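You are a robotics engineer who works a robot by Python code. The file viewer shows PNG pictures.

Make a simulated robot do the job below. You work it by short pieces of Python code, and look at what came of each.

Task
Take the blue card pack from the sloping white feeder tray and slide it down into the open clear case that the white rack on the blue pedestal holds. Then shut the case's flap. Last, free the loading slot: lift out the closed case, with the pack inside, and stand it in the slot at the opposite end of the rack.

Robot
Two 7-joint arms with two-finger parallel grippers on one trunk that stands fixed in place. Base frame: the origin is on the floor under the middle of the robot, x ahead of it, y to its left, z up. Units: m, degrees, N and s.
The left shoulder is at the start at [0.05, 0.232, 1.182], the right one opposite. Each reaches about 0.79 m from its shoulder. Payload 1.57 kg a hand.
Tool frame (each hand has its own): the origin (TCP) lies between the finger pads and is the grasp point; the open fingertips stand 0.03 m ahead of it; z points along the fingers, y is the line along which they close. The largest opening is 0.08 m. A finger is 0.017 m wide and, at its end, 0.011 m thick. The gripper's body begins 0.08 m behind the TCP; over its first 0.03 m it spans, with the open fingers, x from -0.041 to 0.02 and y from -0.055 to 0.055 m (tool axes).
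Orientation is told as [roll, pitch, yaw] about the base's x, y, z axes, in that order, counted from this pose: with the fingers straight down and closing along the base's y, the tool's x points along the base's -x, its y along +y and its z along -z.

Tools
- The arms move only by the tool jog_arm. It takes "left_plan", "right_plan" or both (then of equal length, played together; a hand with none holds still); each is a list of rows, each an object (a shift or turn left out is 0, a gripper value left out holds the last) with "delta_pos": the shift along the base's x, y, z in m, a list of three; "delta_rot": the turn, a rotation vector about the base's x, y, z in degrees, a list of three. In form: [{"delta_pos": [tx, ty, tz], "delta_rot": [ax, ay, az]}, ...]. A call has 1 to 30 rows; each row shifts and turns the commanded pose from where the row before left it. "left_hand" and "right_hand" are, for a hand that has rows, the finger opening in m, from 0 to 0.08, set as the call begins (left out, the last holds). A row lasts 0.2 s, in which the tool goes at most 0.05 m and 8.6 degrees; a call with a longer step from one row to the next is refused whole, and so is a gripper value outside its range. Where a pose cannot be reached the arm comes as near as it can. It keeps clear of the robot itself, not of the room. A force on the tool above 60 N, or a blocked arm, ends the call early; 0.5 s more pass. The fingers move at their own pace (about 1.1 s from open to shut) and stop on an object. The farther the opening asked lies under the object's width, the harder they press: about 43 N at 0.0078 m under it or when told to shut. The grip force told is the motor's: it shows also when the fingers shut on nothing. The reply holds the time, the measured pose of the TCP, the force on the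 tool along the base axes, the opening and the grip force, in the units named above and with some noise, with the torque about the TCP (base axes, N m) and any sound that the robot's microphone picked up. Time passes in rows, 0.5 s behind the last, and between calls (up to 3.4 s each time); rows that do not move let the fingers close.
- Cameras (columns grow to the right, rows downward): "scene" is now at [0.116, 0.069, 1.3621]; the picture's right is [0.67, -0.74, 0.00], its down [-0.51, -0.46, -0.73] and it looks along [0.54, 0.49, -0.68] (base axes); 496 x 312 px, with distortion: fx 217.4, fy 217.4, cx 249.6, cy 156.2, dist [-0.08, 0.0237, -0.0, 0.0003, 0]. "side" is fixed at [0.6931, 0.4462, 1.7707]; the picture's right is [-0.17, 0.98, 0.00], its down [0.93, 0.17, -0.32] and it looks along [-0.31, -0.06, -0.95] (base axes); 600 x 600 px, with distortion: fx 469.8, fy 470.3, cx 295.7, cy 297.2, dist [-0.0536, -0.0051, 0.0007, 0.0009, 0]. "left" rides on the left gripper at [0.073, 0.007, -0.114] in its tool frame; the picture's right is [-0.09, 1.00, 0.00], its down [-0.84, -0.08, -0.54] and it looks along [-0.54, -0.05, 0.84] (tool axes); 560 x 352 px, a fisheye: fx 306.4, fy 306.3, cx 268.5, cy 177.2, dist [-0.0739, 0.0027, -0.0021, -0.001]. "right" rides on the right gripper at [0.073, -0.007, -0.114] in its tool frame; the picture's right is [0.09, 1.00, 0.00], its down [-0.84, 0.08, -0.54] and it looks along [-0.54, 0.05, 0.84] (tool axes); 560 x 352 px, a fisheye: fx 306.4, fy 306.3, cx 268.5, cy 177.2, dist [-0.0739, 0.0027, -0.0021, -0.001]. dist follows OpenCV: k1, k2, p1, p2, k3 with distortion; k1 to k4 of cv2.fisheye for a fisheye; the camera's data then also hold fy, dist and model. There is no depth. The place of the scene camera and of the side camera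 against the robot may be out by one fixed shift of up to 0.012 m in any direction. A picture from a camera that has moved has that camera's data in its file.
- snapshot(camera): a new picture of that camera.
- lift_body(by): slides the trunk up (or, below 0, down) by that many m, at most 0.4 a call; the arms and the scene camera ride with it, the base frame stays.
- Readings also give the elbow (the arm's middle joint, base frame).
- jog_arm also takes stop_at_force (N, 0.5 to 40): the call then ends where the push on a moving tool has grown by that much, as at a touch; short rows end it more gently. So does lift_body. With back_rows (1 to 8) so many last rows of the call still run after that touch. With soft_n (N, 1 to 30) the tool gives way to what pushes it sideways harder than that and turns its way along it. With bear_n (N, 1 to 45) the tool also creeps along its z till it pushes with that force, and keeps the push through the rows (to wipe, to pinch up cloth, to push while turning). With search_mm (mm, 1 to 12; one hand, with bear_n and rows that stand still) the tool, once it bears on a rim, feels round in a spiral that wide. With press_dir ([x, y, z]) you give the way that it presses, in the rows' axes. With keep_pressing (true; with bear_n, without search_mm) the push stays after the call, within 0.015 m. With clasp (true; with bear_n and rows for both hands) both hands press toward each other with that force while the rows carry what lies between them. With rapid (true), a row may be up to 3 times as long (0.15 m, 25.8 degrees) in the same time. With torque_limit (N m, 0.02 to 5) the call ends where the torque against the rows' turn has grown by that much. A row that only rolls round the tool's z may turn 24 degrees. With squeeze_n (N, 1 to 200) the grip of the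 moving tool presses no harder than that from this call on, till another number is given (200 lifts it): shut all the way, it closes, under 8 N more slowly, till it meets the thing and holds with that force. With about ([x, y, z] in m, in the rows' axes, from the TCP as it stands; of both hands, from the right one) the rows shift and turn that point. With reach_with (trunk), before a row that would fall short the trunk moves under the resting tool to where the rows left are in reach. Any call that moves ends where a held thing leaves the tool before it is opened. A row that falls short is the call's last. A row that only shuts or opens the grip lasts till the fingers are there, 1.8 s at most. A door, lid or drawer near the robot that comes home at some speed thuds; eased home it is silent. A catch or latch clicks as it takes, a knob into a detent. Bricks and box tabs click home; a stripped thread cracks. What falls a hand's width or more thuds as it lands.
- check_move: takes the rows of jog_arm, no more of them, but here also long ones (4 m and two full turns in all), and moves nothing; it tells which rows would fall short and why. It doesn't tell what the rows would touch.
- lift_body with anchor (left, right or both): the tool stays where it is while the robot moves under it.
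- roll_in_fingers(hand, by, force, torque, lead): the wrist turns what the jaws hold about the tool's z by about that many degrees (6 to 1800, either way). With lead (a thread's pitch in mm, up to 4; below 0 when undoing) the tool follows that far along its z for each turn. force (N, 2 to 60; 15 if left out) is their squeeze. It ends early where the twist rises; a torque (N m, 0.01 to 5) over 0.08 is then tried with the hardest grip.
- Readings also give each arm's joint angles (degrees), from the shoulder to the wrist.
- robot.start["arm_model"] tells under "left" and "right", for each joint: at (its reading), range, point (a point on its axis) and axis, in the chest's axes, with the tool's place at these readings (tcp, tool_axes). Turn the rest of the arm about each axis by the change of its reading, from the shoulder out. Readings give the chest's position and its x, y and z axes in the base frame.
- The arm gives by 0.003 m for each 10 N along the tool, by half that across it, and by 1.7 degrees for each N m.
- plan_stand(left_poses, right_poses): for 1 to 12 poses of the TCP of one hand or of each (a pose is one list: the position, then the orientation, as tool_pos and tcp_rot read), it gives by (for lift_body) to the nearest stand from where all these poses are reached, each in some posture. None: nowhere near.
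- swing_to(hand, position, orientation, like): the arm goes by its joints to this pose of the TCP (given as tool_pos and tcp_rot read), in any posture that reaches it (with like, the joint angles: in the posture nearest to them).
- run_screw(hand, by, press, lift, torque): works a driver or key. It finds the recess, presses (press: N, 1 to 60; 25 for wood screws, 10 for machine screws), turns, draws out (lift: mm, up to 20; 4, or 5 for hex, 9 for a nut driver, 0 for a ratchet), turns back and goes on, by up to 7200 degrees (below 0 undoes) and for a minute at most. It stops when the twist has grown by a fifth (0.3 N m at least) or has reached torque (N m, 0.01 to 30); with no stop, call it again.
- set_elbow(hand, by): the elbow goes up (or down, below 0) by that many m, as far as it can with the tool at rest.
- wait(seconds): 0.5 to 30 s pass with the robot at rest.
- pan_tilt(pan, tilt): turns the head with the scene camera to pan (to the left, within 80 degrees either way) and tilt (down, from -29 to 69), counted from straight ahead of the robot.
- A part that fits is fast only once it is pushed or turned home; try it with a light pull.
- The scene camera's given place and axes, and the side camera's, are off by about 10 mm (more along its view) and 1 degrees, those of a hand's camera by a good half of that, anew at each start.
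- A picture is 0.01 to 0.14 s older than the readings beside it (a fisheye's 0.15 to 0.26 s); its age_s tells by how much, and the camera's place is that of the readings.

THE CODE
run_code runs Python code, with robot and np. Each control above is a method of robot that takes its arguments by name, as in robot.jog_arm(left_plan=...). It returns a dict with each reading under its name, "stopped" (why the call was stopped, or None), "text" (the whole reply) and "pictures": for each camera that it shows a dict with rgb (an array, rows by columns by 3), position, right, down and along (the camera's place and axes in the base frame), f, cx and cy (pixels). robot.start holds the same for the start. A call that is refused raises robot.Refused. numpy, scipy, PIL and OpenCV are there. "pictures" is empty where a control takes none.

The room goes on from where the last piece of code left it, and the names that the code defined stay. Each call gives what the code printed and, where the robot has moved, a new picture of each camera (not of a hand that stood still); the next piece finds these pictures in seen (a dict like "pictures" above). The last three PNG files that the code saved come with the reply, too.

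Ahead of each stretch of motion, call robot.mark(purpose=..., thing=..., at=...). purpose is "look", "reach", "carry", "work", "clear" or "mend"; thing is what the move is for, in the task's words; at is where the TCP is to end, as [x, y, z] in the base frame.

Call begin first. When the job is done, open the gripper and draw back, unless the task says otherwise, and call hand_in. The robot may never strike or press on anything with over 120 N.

Request:
begin()

```text
The code runs in /workdir/runs/start0.
time_s: 0.0
left_tool_pos: [0.3554, 0.433, 1.1169]
left_tcp_rot: [0.0, 0.0, 0.0]
left_contact_force: [0.0, 0.1, 0.3]
left_moment: [0.01, 0.02, -0.01]
left_width: 0.0799
left_grip_force: 0.1
left_joint angles: [-3.2, 115.1, 11.7, 102.9, 116.2, -91.7, 16.7]
left_elbow: [0.0742, 0.4975, 1.3098]
right_tool_pos: [0.3468, 0.0213, 1.1608]
right_tcp_rot: [0.2, 0.1, -0.1]
right_contact_force: [0.0, -0.3, -0.9]
right_moment: [0.01, 0.02, 0.0]
right_width: 0.0802
right_grip_force: 0.0
right_joint angles: [114.3, 8.4, -80.5, 91.4, -65.1, 101.4, -92.4]
right_elbow: [0.317, -0.2561, 1.3061]
trunk travel left (down, up): [-0.35, 0.093]
chest position: [0.0001, -0.0003, 1.1815]
chest axes: [[1.0, -0.0002, 0.0], [0.0002, 1.0, 0.0], [0.0, 0.0, 1.0]]
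head pan, tilt: [42.3, 43.0]
at 0 s; pictures: scene, right, left, side
```

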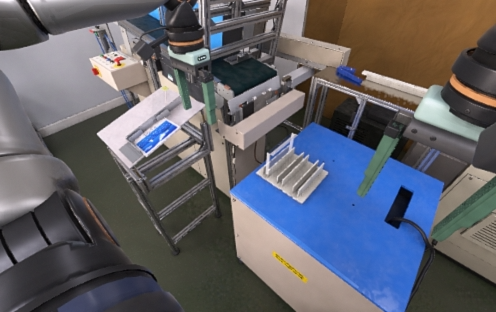

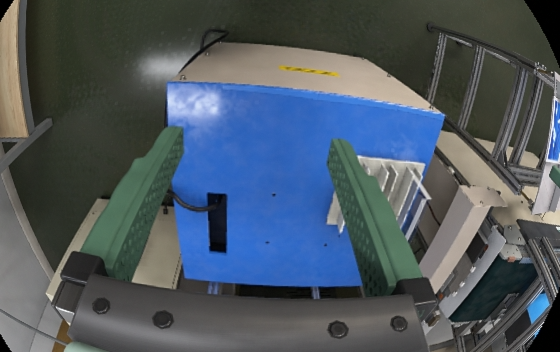

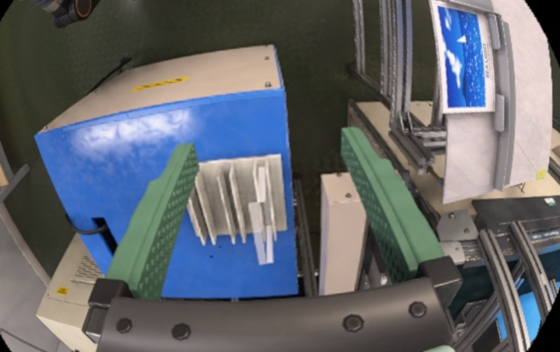

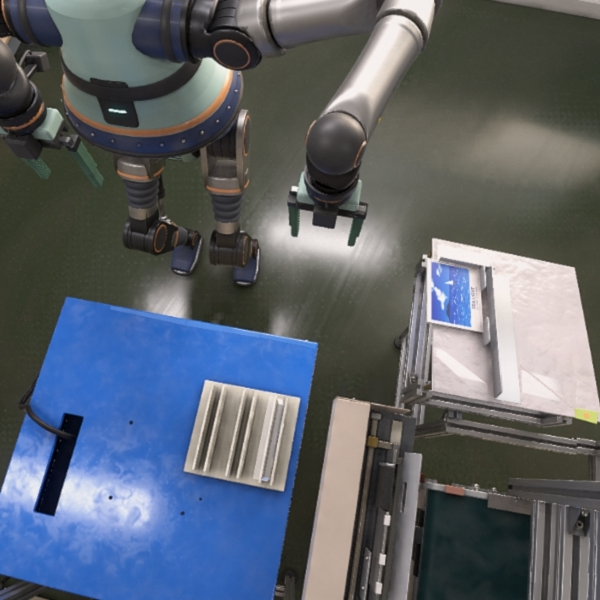

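```python
import cv2, os
from PIL import Image
print(os.getcwd())
st=robot.start
print(st.keys())
for k,p in st['pictures'].items():
    print(k,{kk:(vv if kk!='rgb' else vv.shape) for kk,vv in p.items()})
def crop(p,x0,y0,x1,y1,s,name):
    im=p['rgb'][y0:y1,x0:x1]
    im=cv2.resize(im,None,fx=s,fy=s,interpolation=cv2.INTER_CUBIC)
    Image.fromarray(im).save(name)
P=st['pictures']
crop(P['side'],170,360,320,510,6,'a.png')
crop(P['side'],400,220,600,440,5,'b.png')
crop(P['scene'],80,60,340,220,4,'c.png')
print(st['arm_model'])
```

```text
/workdir/runs/start0
dict_keys(['stopped', 'text', 'time_s', 'left_tool_pos', 'left_tcp_rot', 'left_contact_force', 'left_moment', 'left_width', 'left_grip_force', 'left_joint angles', 'left_elbow', 'right_tool_pos', 'right_tcp_rot', 'right_contact_force', 'right_moment', 'right_width', 'right_grip_force', 'right_joint angles', 'right_elbow', 'trunk travel left (down, up)', 'chest position', 'chest axes', 'head pan, tilt', 'pictures', 'arm_model'])
scene {'position': array([0.116 , 0.069 , 1.3621]), 'right': array([ 0.6723, -0.7403,  0.    ]), 'down': array([-0.5051, -0.4587, -0.7311]), 'along': array([ 0.5412,  0.4915, -0.6823]), 'f': 217.4, 'cx': 249.6, 'cy': 156.2, 'fy': 217.4, 'dist': array([-0.08  ,  0.0237, -0.    ,  0.0003,  0.    ]), 'model': 'radial', 'age_s': 0.038, 'rgb': (312, 496, 3)}
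right {'position': array([0.2744, 0.0143, 1.2761]), 'right': array([-0.0909,  0.9958, -0.    ]), 'down': array([0.8368, 0.0764, 0.5422]), 'along': array([ 0.54  ,  0.0494, -0.8403]), 'f': 306.4, 'cx': 268.5, 'cy': 177.2, 'fy': 306.3, 'dist': array([-0.0739,  0.0027, -0.0021, -0.001 ]), 'model': 'fisheye', 'age_s': 0.253, 'rgb': (352, 560, 3)}
left {'position': array([0.2814, 0.4384, 1.2306]), 'right': array([ 9.140e-02,  9.958e-01, -4.000e-04]), 'down': array([ 0.837 , -0.0765,  0.5417]), 'along': array([ 0.5394, -0.0498, -0.8405]), 'f': 306.4, 'cx': 268.5, 'cy': 177.2, 'fy': 306.3, 'dist': array([-0.0739,  0.0027, -0.0021, -0.001 ]), 'model': 'fisheye', 'age_s': 0.187, 'rgb': (352, 560, 3)}
side {'position': array([0.6931, 0.4462, 1.7707]), 'right': array([-0.1748,  0.9846,  0.    ]), 'down': array([ 0.9333,  0.1657, -0.3186]), 'along': array([-0.3137, -0.0557, -0.9479]), 'f': 469.8, 'cx': 295.7, 'cy': 297.2, 'fy': 470.3, 'dist': array([-0.0536, -0.0051,  0.0007,  0.0009,  0.    ]), 'model': 'radial', 'age_s': 0.028, 'rgb': (600, 600, 3)}
{'left': {'at': [-3.21, 115.08, 11.68, 102.88, 116.17, -91.72, 16.67], 'range': [[-66.0, 170.0], [-23.0, 147.0], [-147.0, 147.0], [2.0, 144.0], [-164.0, 164.0], [-115.0, 115.0], [-172.0, 172.0]], 'point': [[0.05, 0.1677, 0.0], [0.05, 0.2321, 0.0], [0.0521, 0.3121, 0.0374], [0.0768, 0.4971, 0.1272], [0.169, 0.4883, 0.1388], [0.3546, 0.433, 0.1447], [0.3547, 0.433, 0.0897]], 'axis': [[0.0, -1.0, 0.0], [0.9984, 0.0, -0.056], [-0.0237, -0.9057, -0.4232], [0.1524, 0.4151, -0.8969], [-0.9579, 0.2855, -0.0306], [-0.2856, -0.9583, -0.0003], [-0.0006, -0.0002, 1.0]], 'slides': [False, False, False, False, False, False, False], 'tcp': [0.3548, 0.4331, -0.0653], 'tool_axes': [[-1.0, -0.0012, -0.0006], [-0.0012, 1.0, 0.0002], [0.0006, 0.0002, -1.0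]]}, 'right': {'at': [114.33, 8.41, -80.53, 91.37, -65.13, 101.44, -92.42], 'range': [[-66.0, 170.0], [-23.0, 147.0], [-147.0, 147.0], [2.0, 144.0], [-164.0, 164.0], [-115.0, 115.0], [-172.0, 172.0]], 'point': [[0.05, -0.1677, 0.0], [0.05, -0.2321, 0.0], [0.1296, -0.245, 0.036], [0.3167, -0.2556, 0.1242], [0.3386, -0.1688, 0.1507], [0.3468, 0.0209, 0.1893], [0.3468, 0.021, 0.1343]], 'axis': [[0.0, -1.0, 0.0], [0.412, 0.0, -0.9112], [0.9014, -0.1462, 0.4076], [-0.4283, -0.1627, 0.8889], [0.0421, 0.979, 0.1995], [-0.9991, 0.043, -0.0004], [0.0005, 0.0012, -1.0]], 'slides': [False, False, False, False, False, False, False], 'tcp': [0.3469, 0.0212, -0.0207], 'tool_axes': [[-1.0, 0.0008, -0.0005], [0.0008, 1.0, 0.0012], [0.0005, 0.0012, -1.0]]}}
at 0 s; pictures: a.png, b.png, c.png
```

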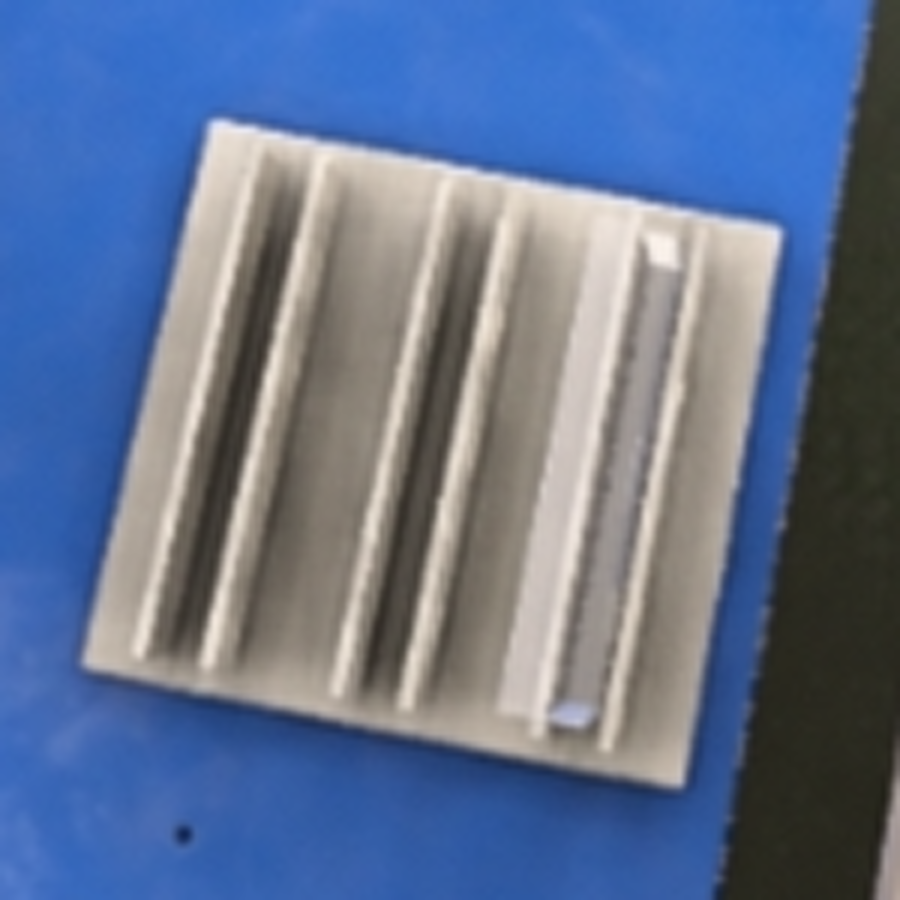

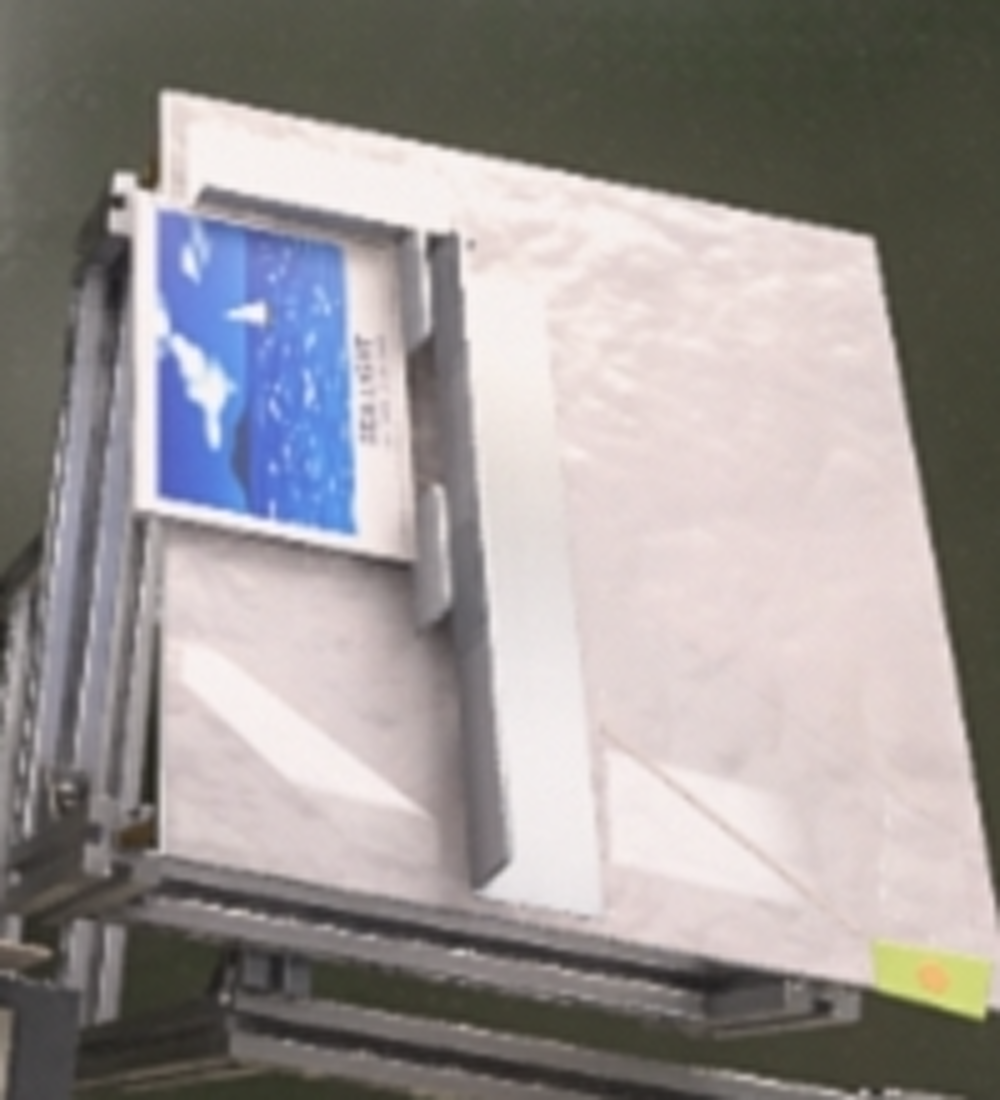

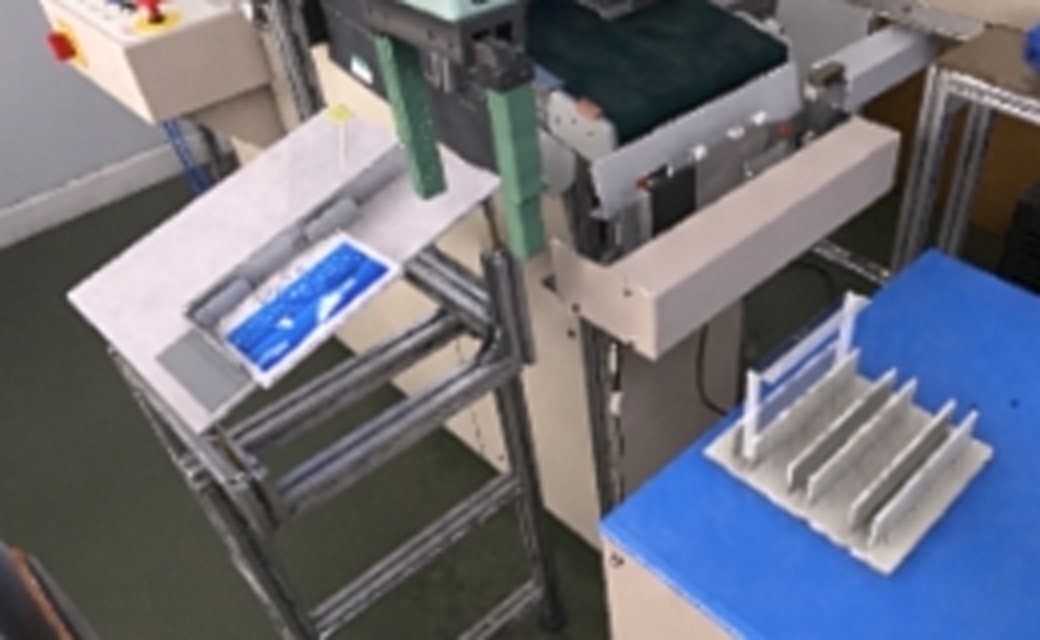

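```python
crop(P['left'],170,140,310,280,7,'a.png')
crop(P['left'],400,0,560,215,5,'b.png')
crop(P['right'],310,140,450,260,7,'c.png')
```

```text
at 0 s; pictures: a.png, b.png, c.png
```

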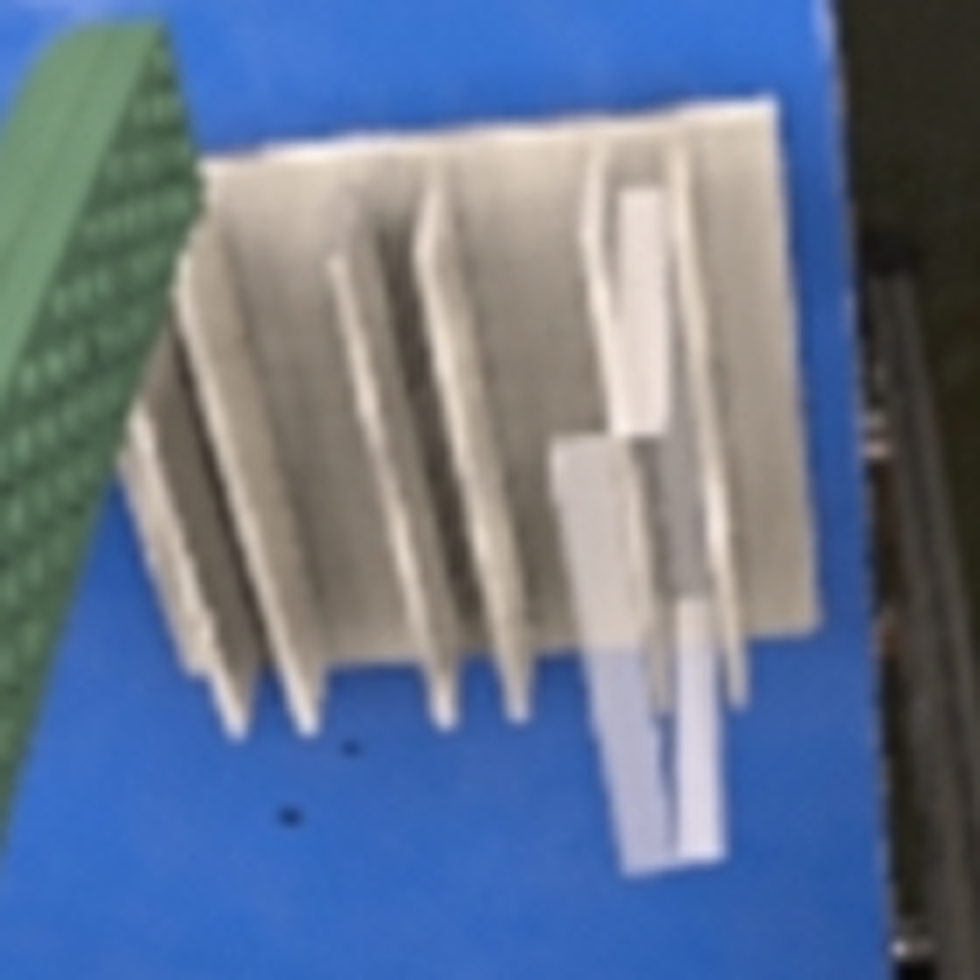

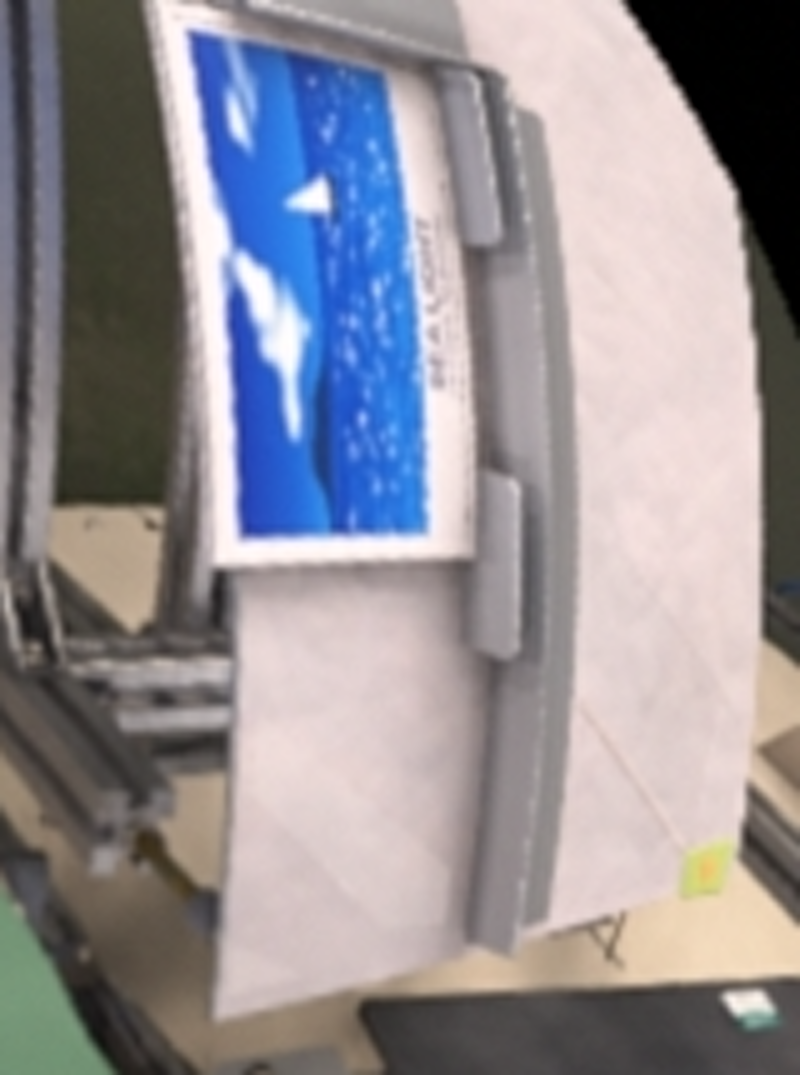

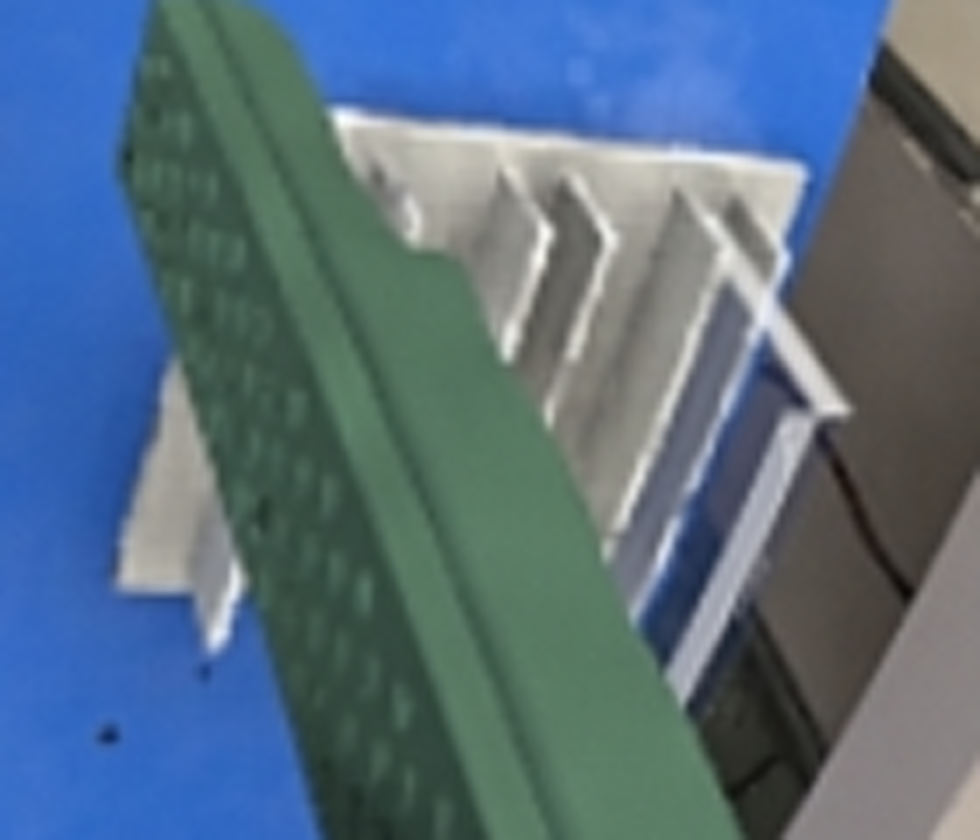

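```python
from scipy.spatial.transform import Rotation as Rot
from scipy.optimize import least_squares
def camR(p):
    R=np.array([p['right'],p['down'],p['along']],float)
    U,S,Vt=np.linalg.svd(R); return U@Vt
def Kof(p): return np.array([[p['f'],0,p['cx']],[0,p.get('fy',p['f']),p['cy']],[0,0,1.]])
def proj(p,X):
    X=np.atleast_2d(np.array(X,float)); Xc=(X-p['position'])@camR(p).T
    d=np.array(p['dist'],float)
    if p['model']=='fisheye':
        r=np.hypot(Xc[:,0],Xc[:,1]); th=np.arctan2(r,Xc[:,2])
        td=th*(1+d[0]*th**2+d[1]*th**4+d[2]*th**6+d[3]*th**8)
        s=td/np.maximum(r,1e-12); x=Xc[:,0]*s;y=Xc[:,1]*s
    else:
        a=Xc[:,0]/Xc[:,2];b=Xc[:,1]/Xc[:,2];r2=a*a+b*b
        k=1+d[0]*r2+d[1]*r2**2+d[4]*r2**3
        x=a*k+2*d[2]*a*b+d[3]*(r2+2*a*a); y=b*k+d[2]*(r2+2*b*b)+2*d[3]*a*b
    return np.stack([p['f']*x+p['cx'],p.get('fy',p['f'])*y+p['cy']],1)
def ray(p,uv):
    uv=np.array(uv,float).reshape(-1,1,2); d=np.array(p['dist'],float)
    if p['model']=='fisheye': n=cv2.fisheye.undistortPoints(uv,Kof(p),d.reshape(4,1))
    else: n=cv2.undistortPointsIter(uv,Kof(p),d,None,None,(3,50,1e-9))
    n=n.reshape(-1,2); v=np.c_[n,np.ones(len(n))]@camR(p); v/=np.linalg.norm(v,axis=1)[:,None]
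    return v[0] if len(v)==1 else v
def tri(obs):
    A=np.zeros((3,3));b=np.zeros(3)
    for p,uv in obs:
        v=ray(p,uv);M=np.eye(3)-np.outer(v,v);A+=M;b+=M@p['position']
    X=np.linalg.solve(A,b)
    return X,[np.round(proj(p,X)[0]-uv,1) for p,uv in obs]
def onz(p,uv,z):
    v=ray(p,uv);return p['position']+v*(z-p['position'][2])/v[2]
def avgsnap(cam,n=8):
    ims=[]
    for i in range(n):
        r=robot.snapshot(camera=cam); p=r['pictures'][cam]; ims.append(p['rgb'].astype(float))
    q=dict(p); q['rgb']=np.clip(np.mean(ims,0),0,255).astype(np.uint8); return q
def gcrop(p,x0,y0,x1,y1,s,name,pts=None,step=10,gain=None,lines=None):
    im=p['rgb'][y0:y1,x0:x1]
    if gain is not None:
        im=np.clip((im.astype(float)-gain[0])*255/(gain[1]-gain[0]),0,255).astype(np.uint8)
    im=cv2.resize(im,None,fx=s,fy=s,interpolation=cv2.INTER_CUBIC).copy()
    f=lambda u,v:(int(round((u-x0+.5)*s-.5)),int(round((v-y0+.5)*s-.5)))
    if step:
        for u in range((x0//step+1)*step,x1,step):
            a=f(u,y0)[0]; cv2.line(im,(a,0),(a,8),(255,255,0),1); cv2.putText(im,str(u),(a-12,20),0,0.4,(255,255,0),1)
        for v in range((y0//step+1)*step,y1,step):
            a=f(x0,v)[1]; cv2.line(im,(0,a),(8,a),(255,255,0),1); cv2.putText(im,str(v),(10,a+4),0,0.4,(255,255,0),1)
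    if pts is not None:
        for u,v in pts: cv2.drawMarker(im,f(u,v),(255,0,0),cv2.MARKER_CROSS,9,1)
    if lines is not None:
        for L in lines:
            cv2.polylines(im,[np.array([f(u,v) for u,v in L],np.int32)],False,(255,0,0),1,cv2.LINE_AA)
    Image.fromarray(im).save(name)
r=robot.snapshot(camera='side'); print(r.keys(), r['text'])
A0={c:avgsnap(c) for c in ['side','scene','left','right']}
print(robot.snapshot(camera='side')['text'])
for c in A0: print(c,A0[c]['position'],A0[c]['along'])
gcrop(A0['scene'],245,125,335,210,11,'a.png')
gcrop(A0['scene'],90,75,215,180,9,'b.png')
gcrop(A0['side'],240,385,310,495,10,'c.png')
```

```text
dict_keys(['stopped', 'text', 'taken', 'pictures']) taken
taken
side [0.6931 0.4462 1.7707] [-0.3137 -0.0557 -0.9479]
scene [0.116  0.069  1.3621] [ 0.5412  0.4915 -0.6823]
left [0.2814 0.4384 1.2306] [ 0.5394 -0.0498 -0.8405]
right [0.2744 0.0143 1.2761] [ 0.54    0.0494 -0.8403]
at 0 s; pictures: a.png, b.png, c.png
```

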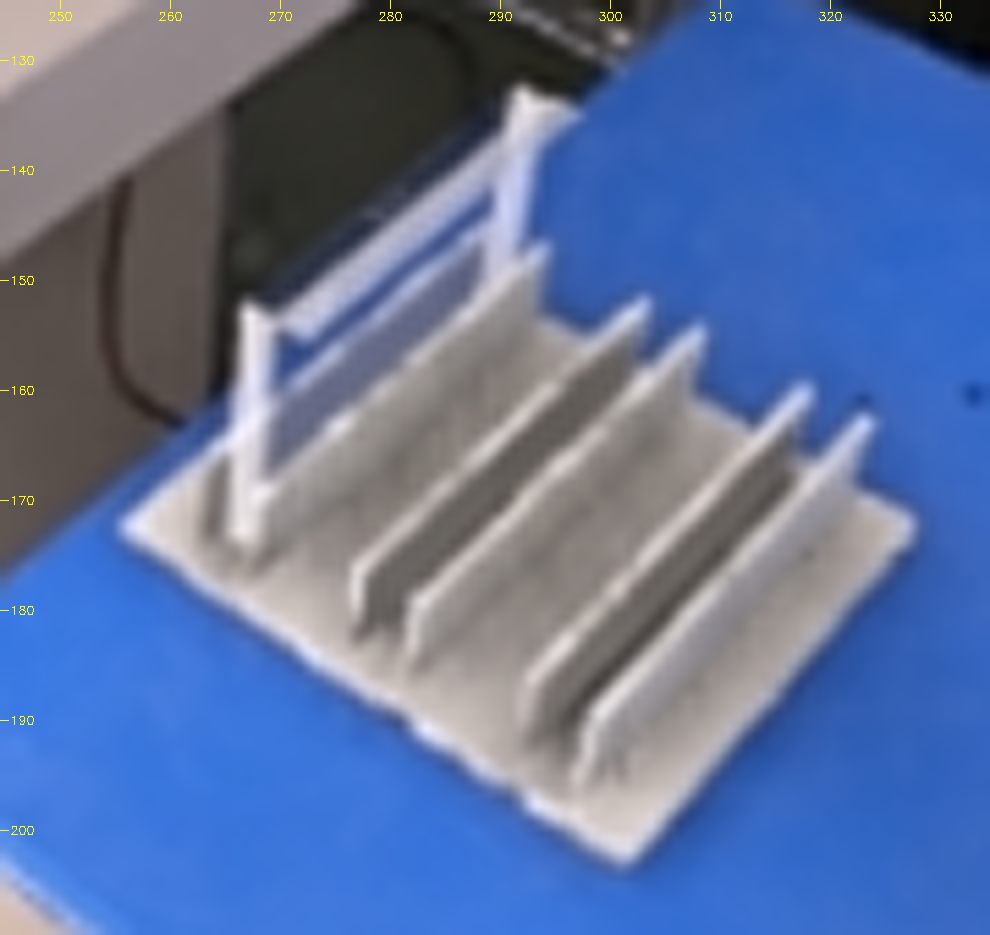

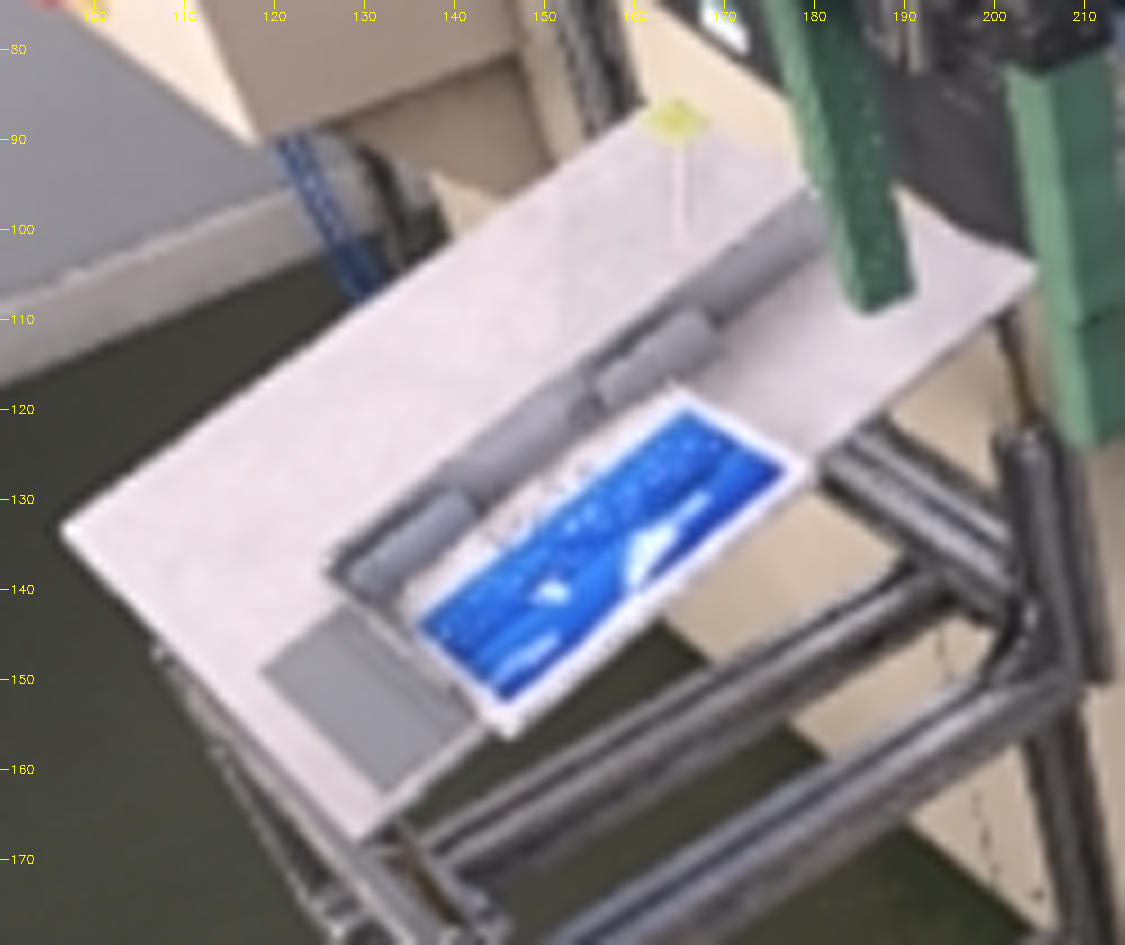

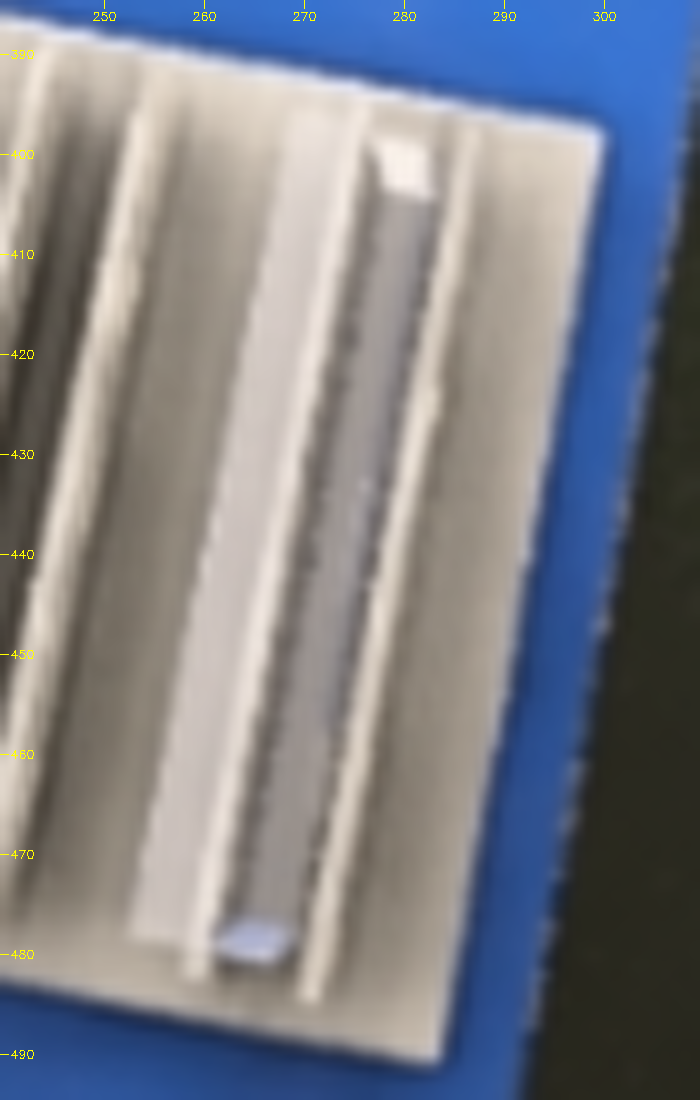

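```python
gcrop(A0['left'],180,145,305,275,8,'a.png')
gcrop(A0['left'],420,0,520,130,8,'b.png')
gcrop(A0['side'],415,245,510,350,10,'c.png')
```

```text
at 0 s; pictures: a.png, b.png, c.png
```

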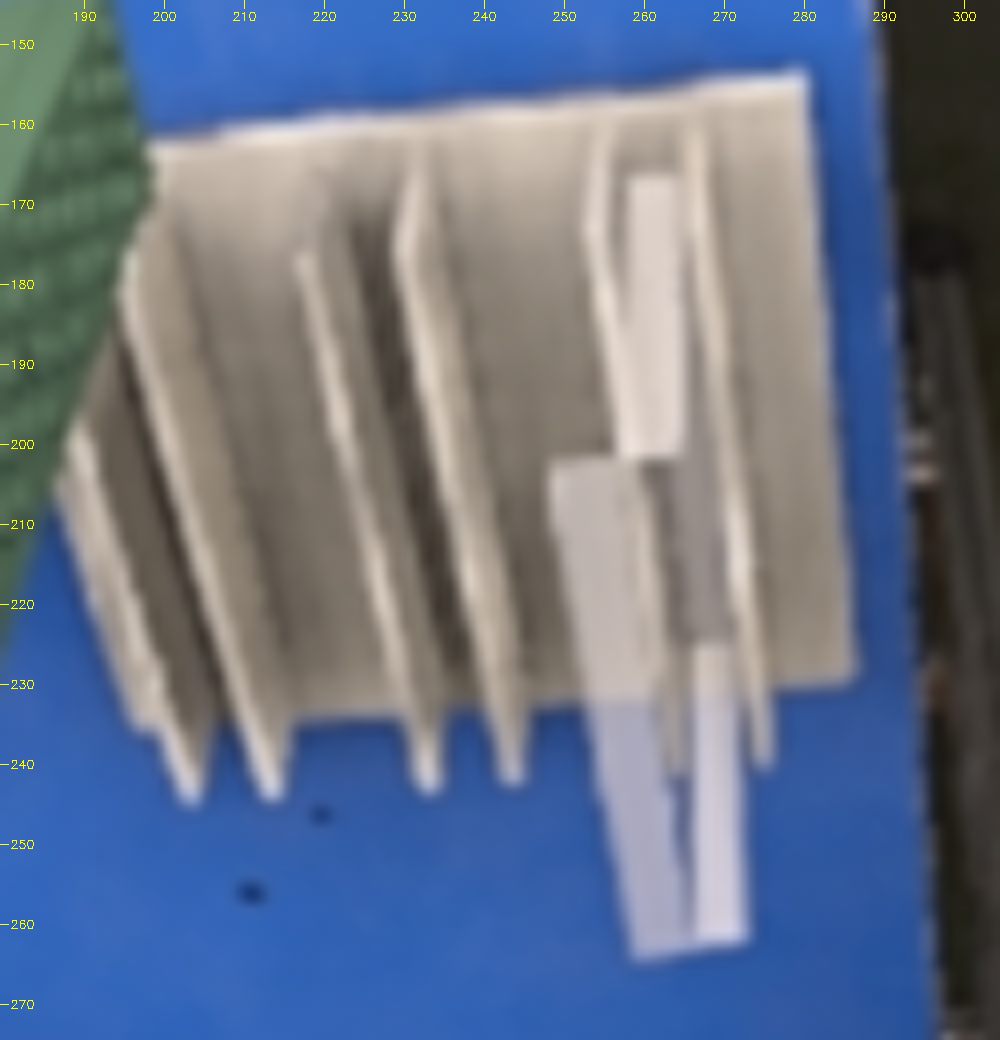

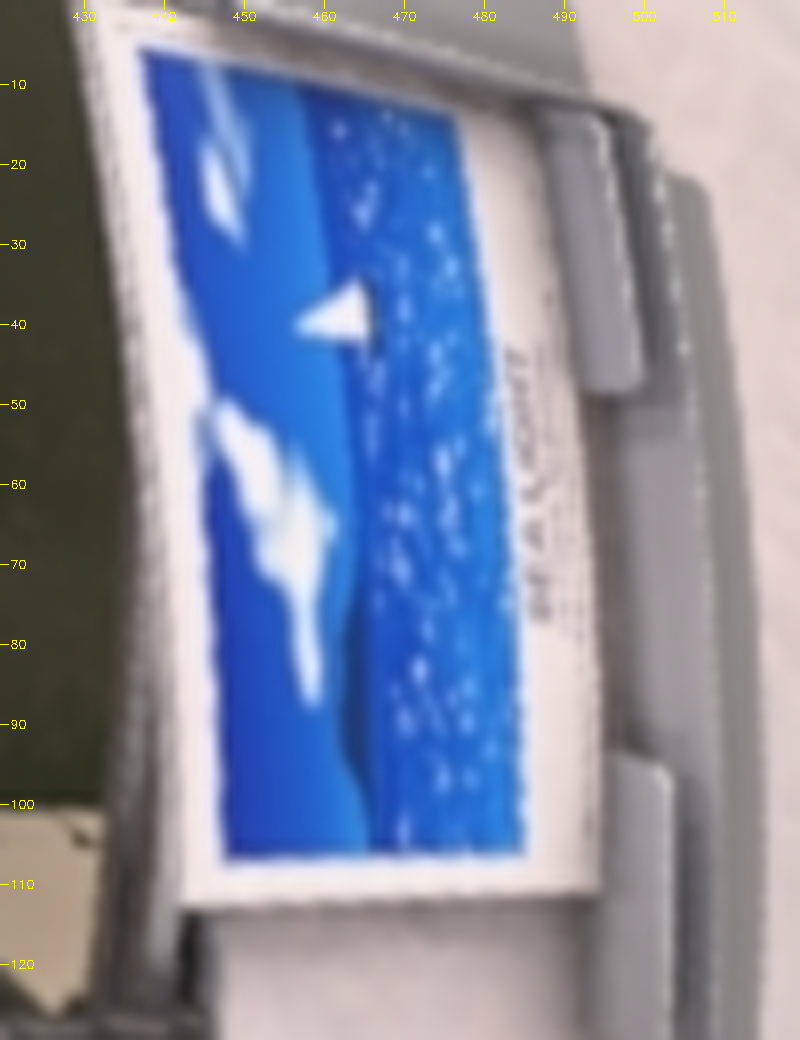

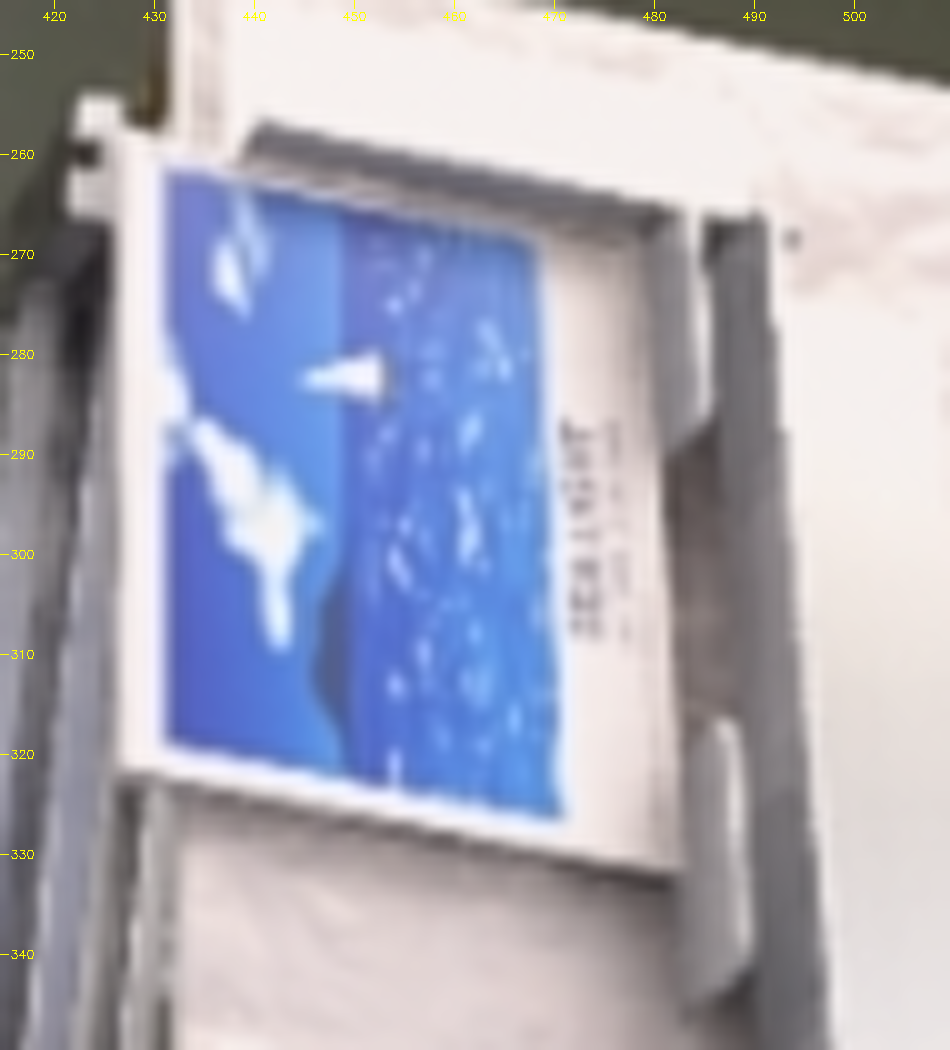

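```python
gcrop(A0['right'],150,60,460,300,4,'a.png',step=20)
gcrop(A0['side'],0,280,340,600,3,'b.png',step=20)
gcrop(A0['scene'],215,110,460,312,5,'c.png',step=20)
```

```text
at 0 s; pictures: a.png, b.png, c.png
```

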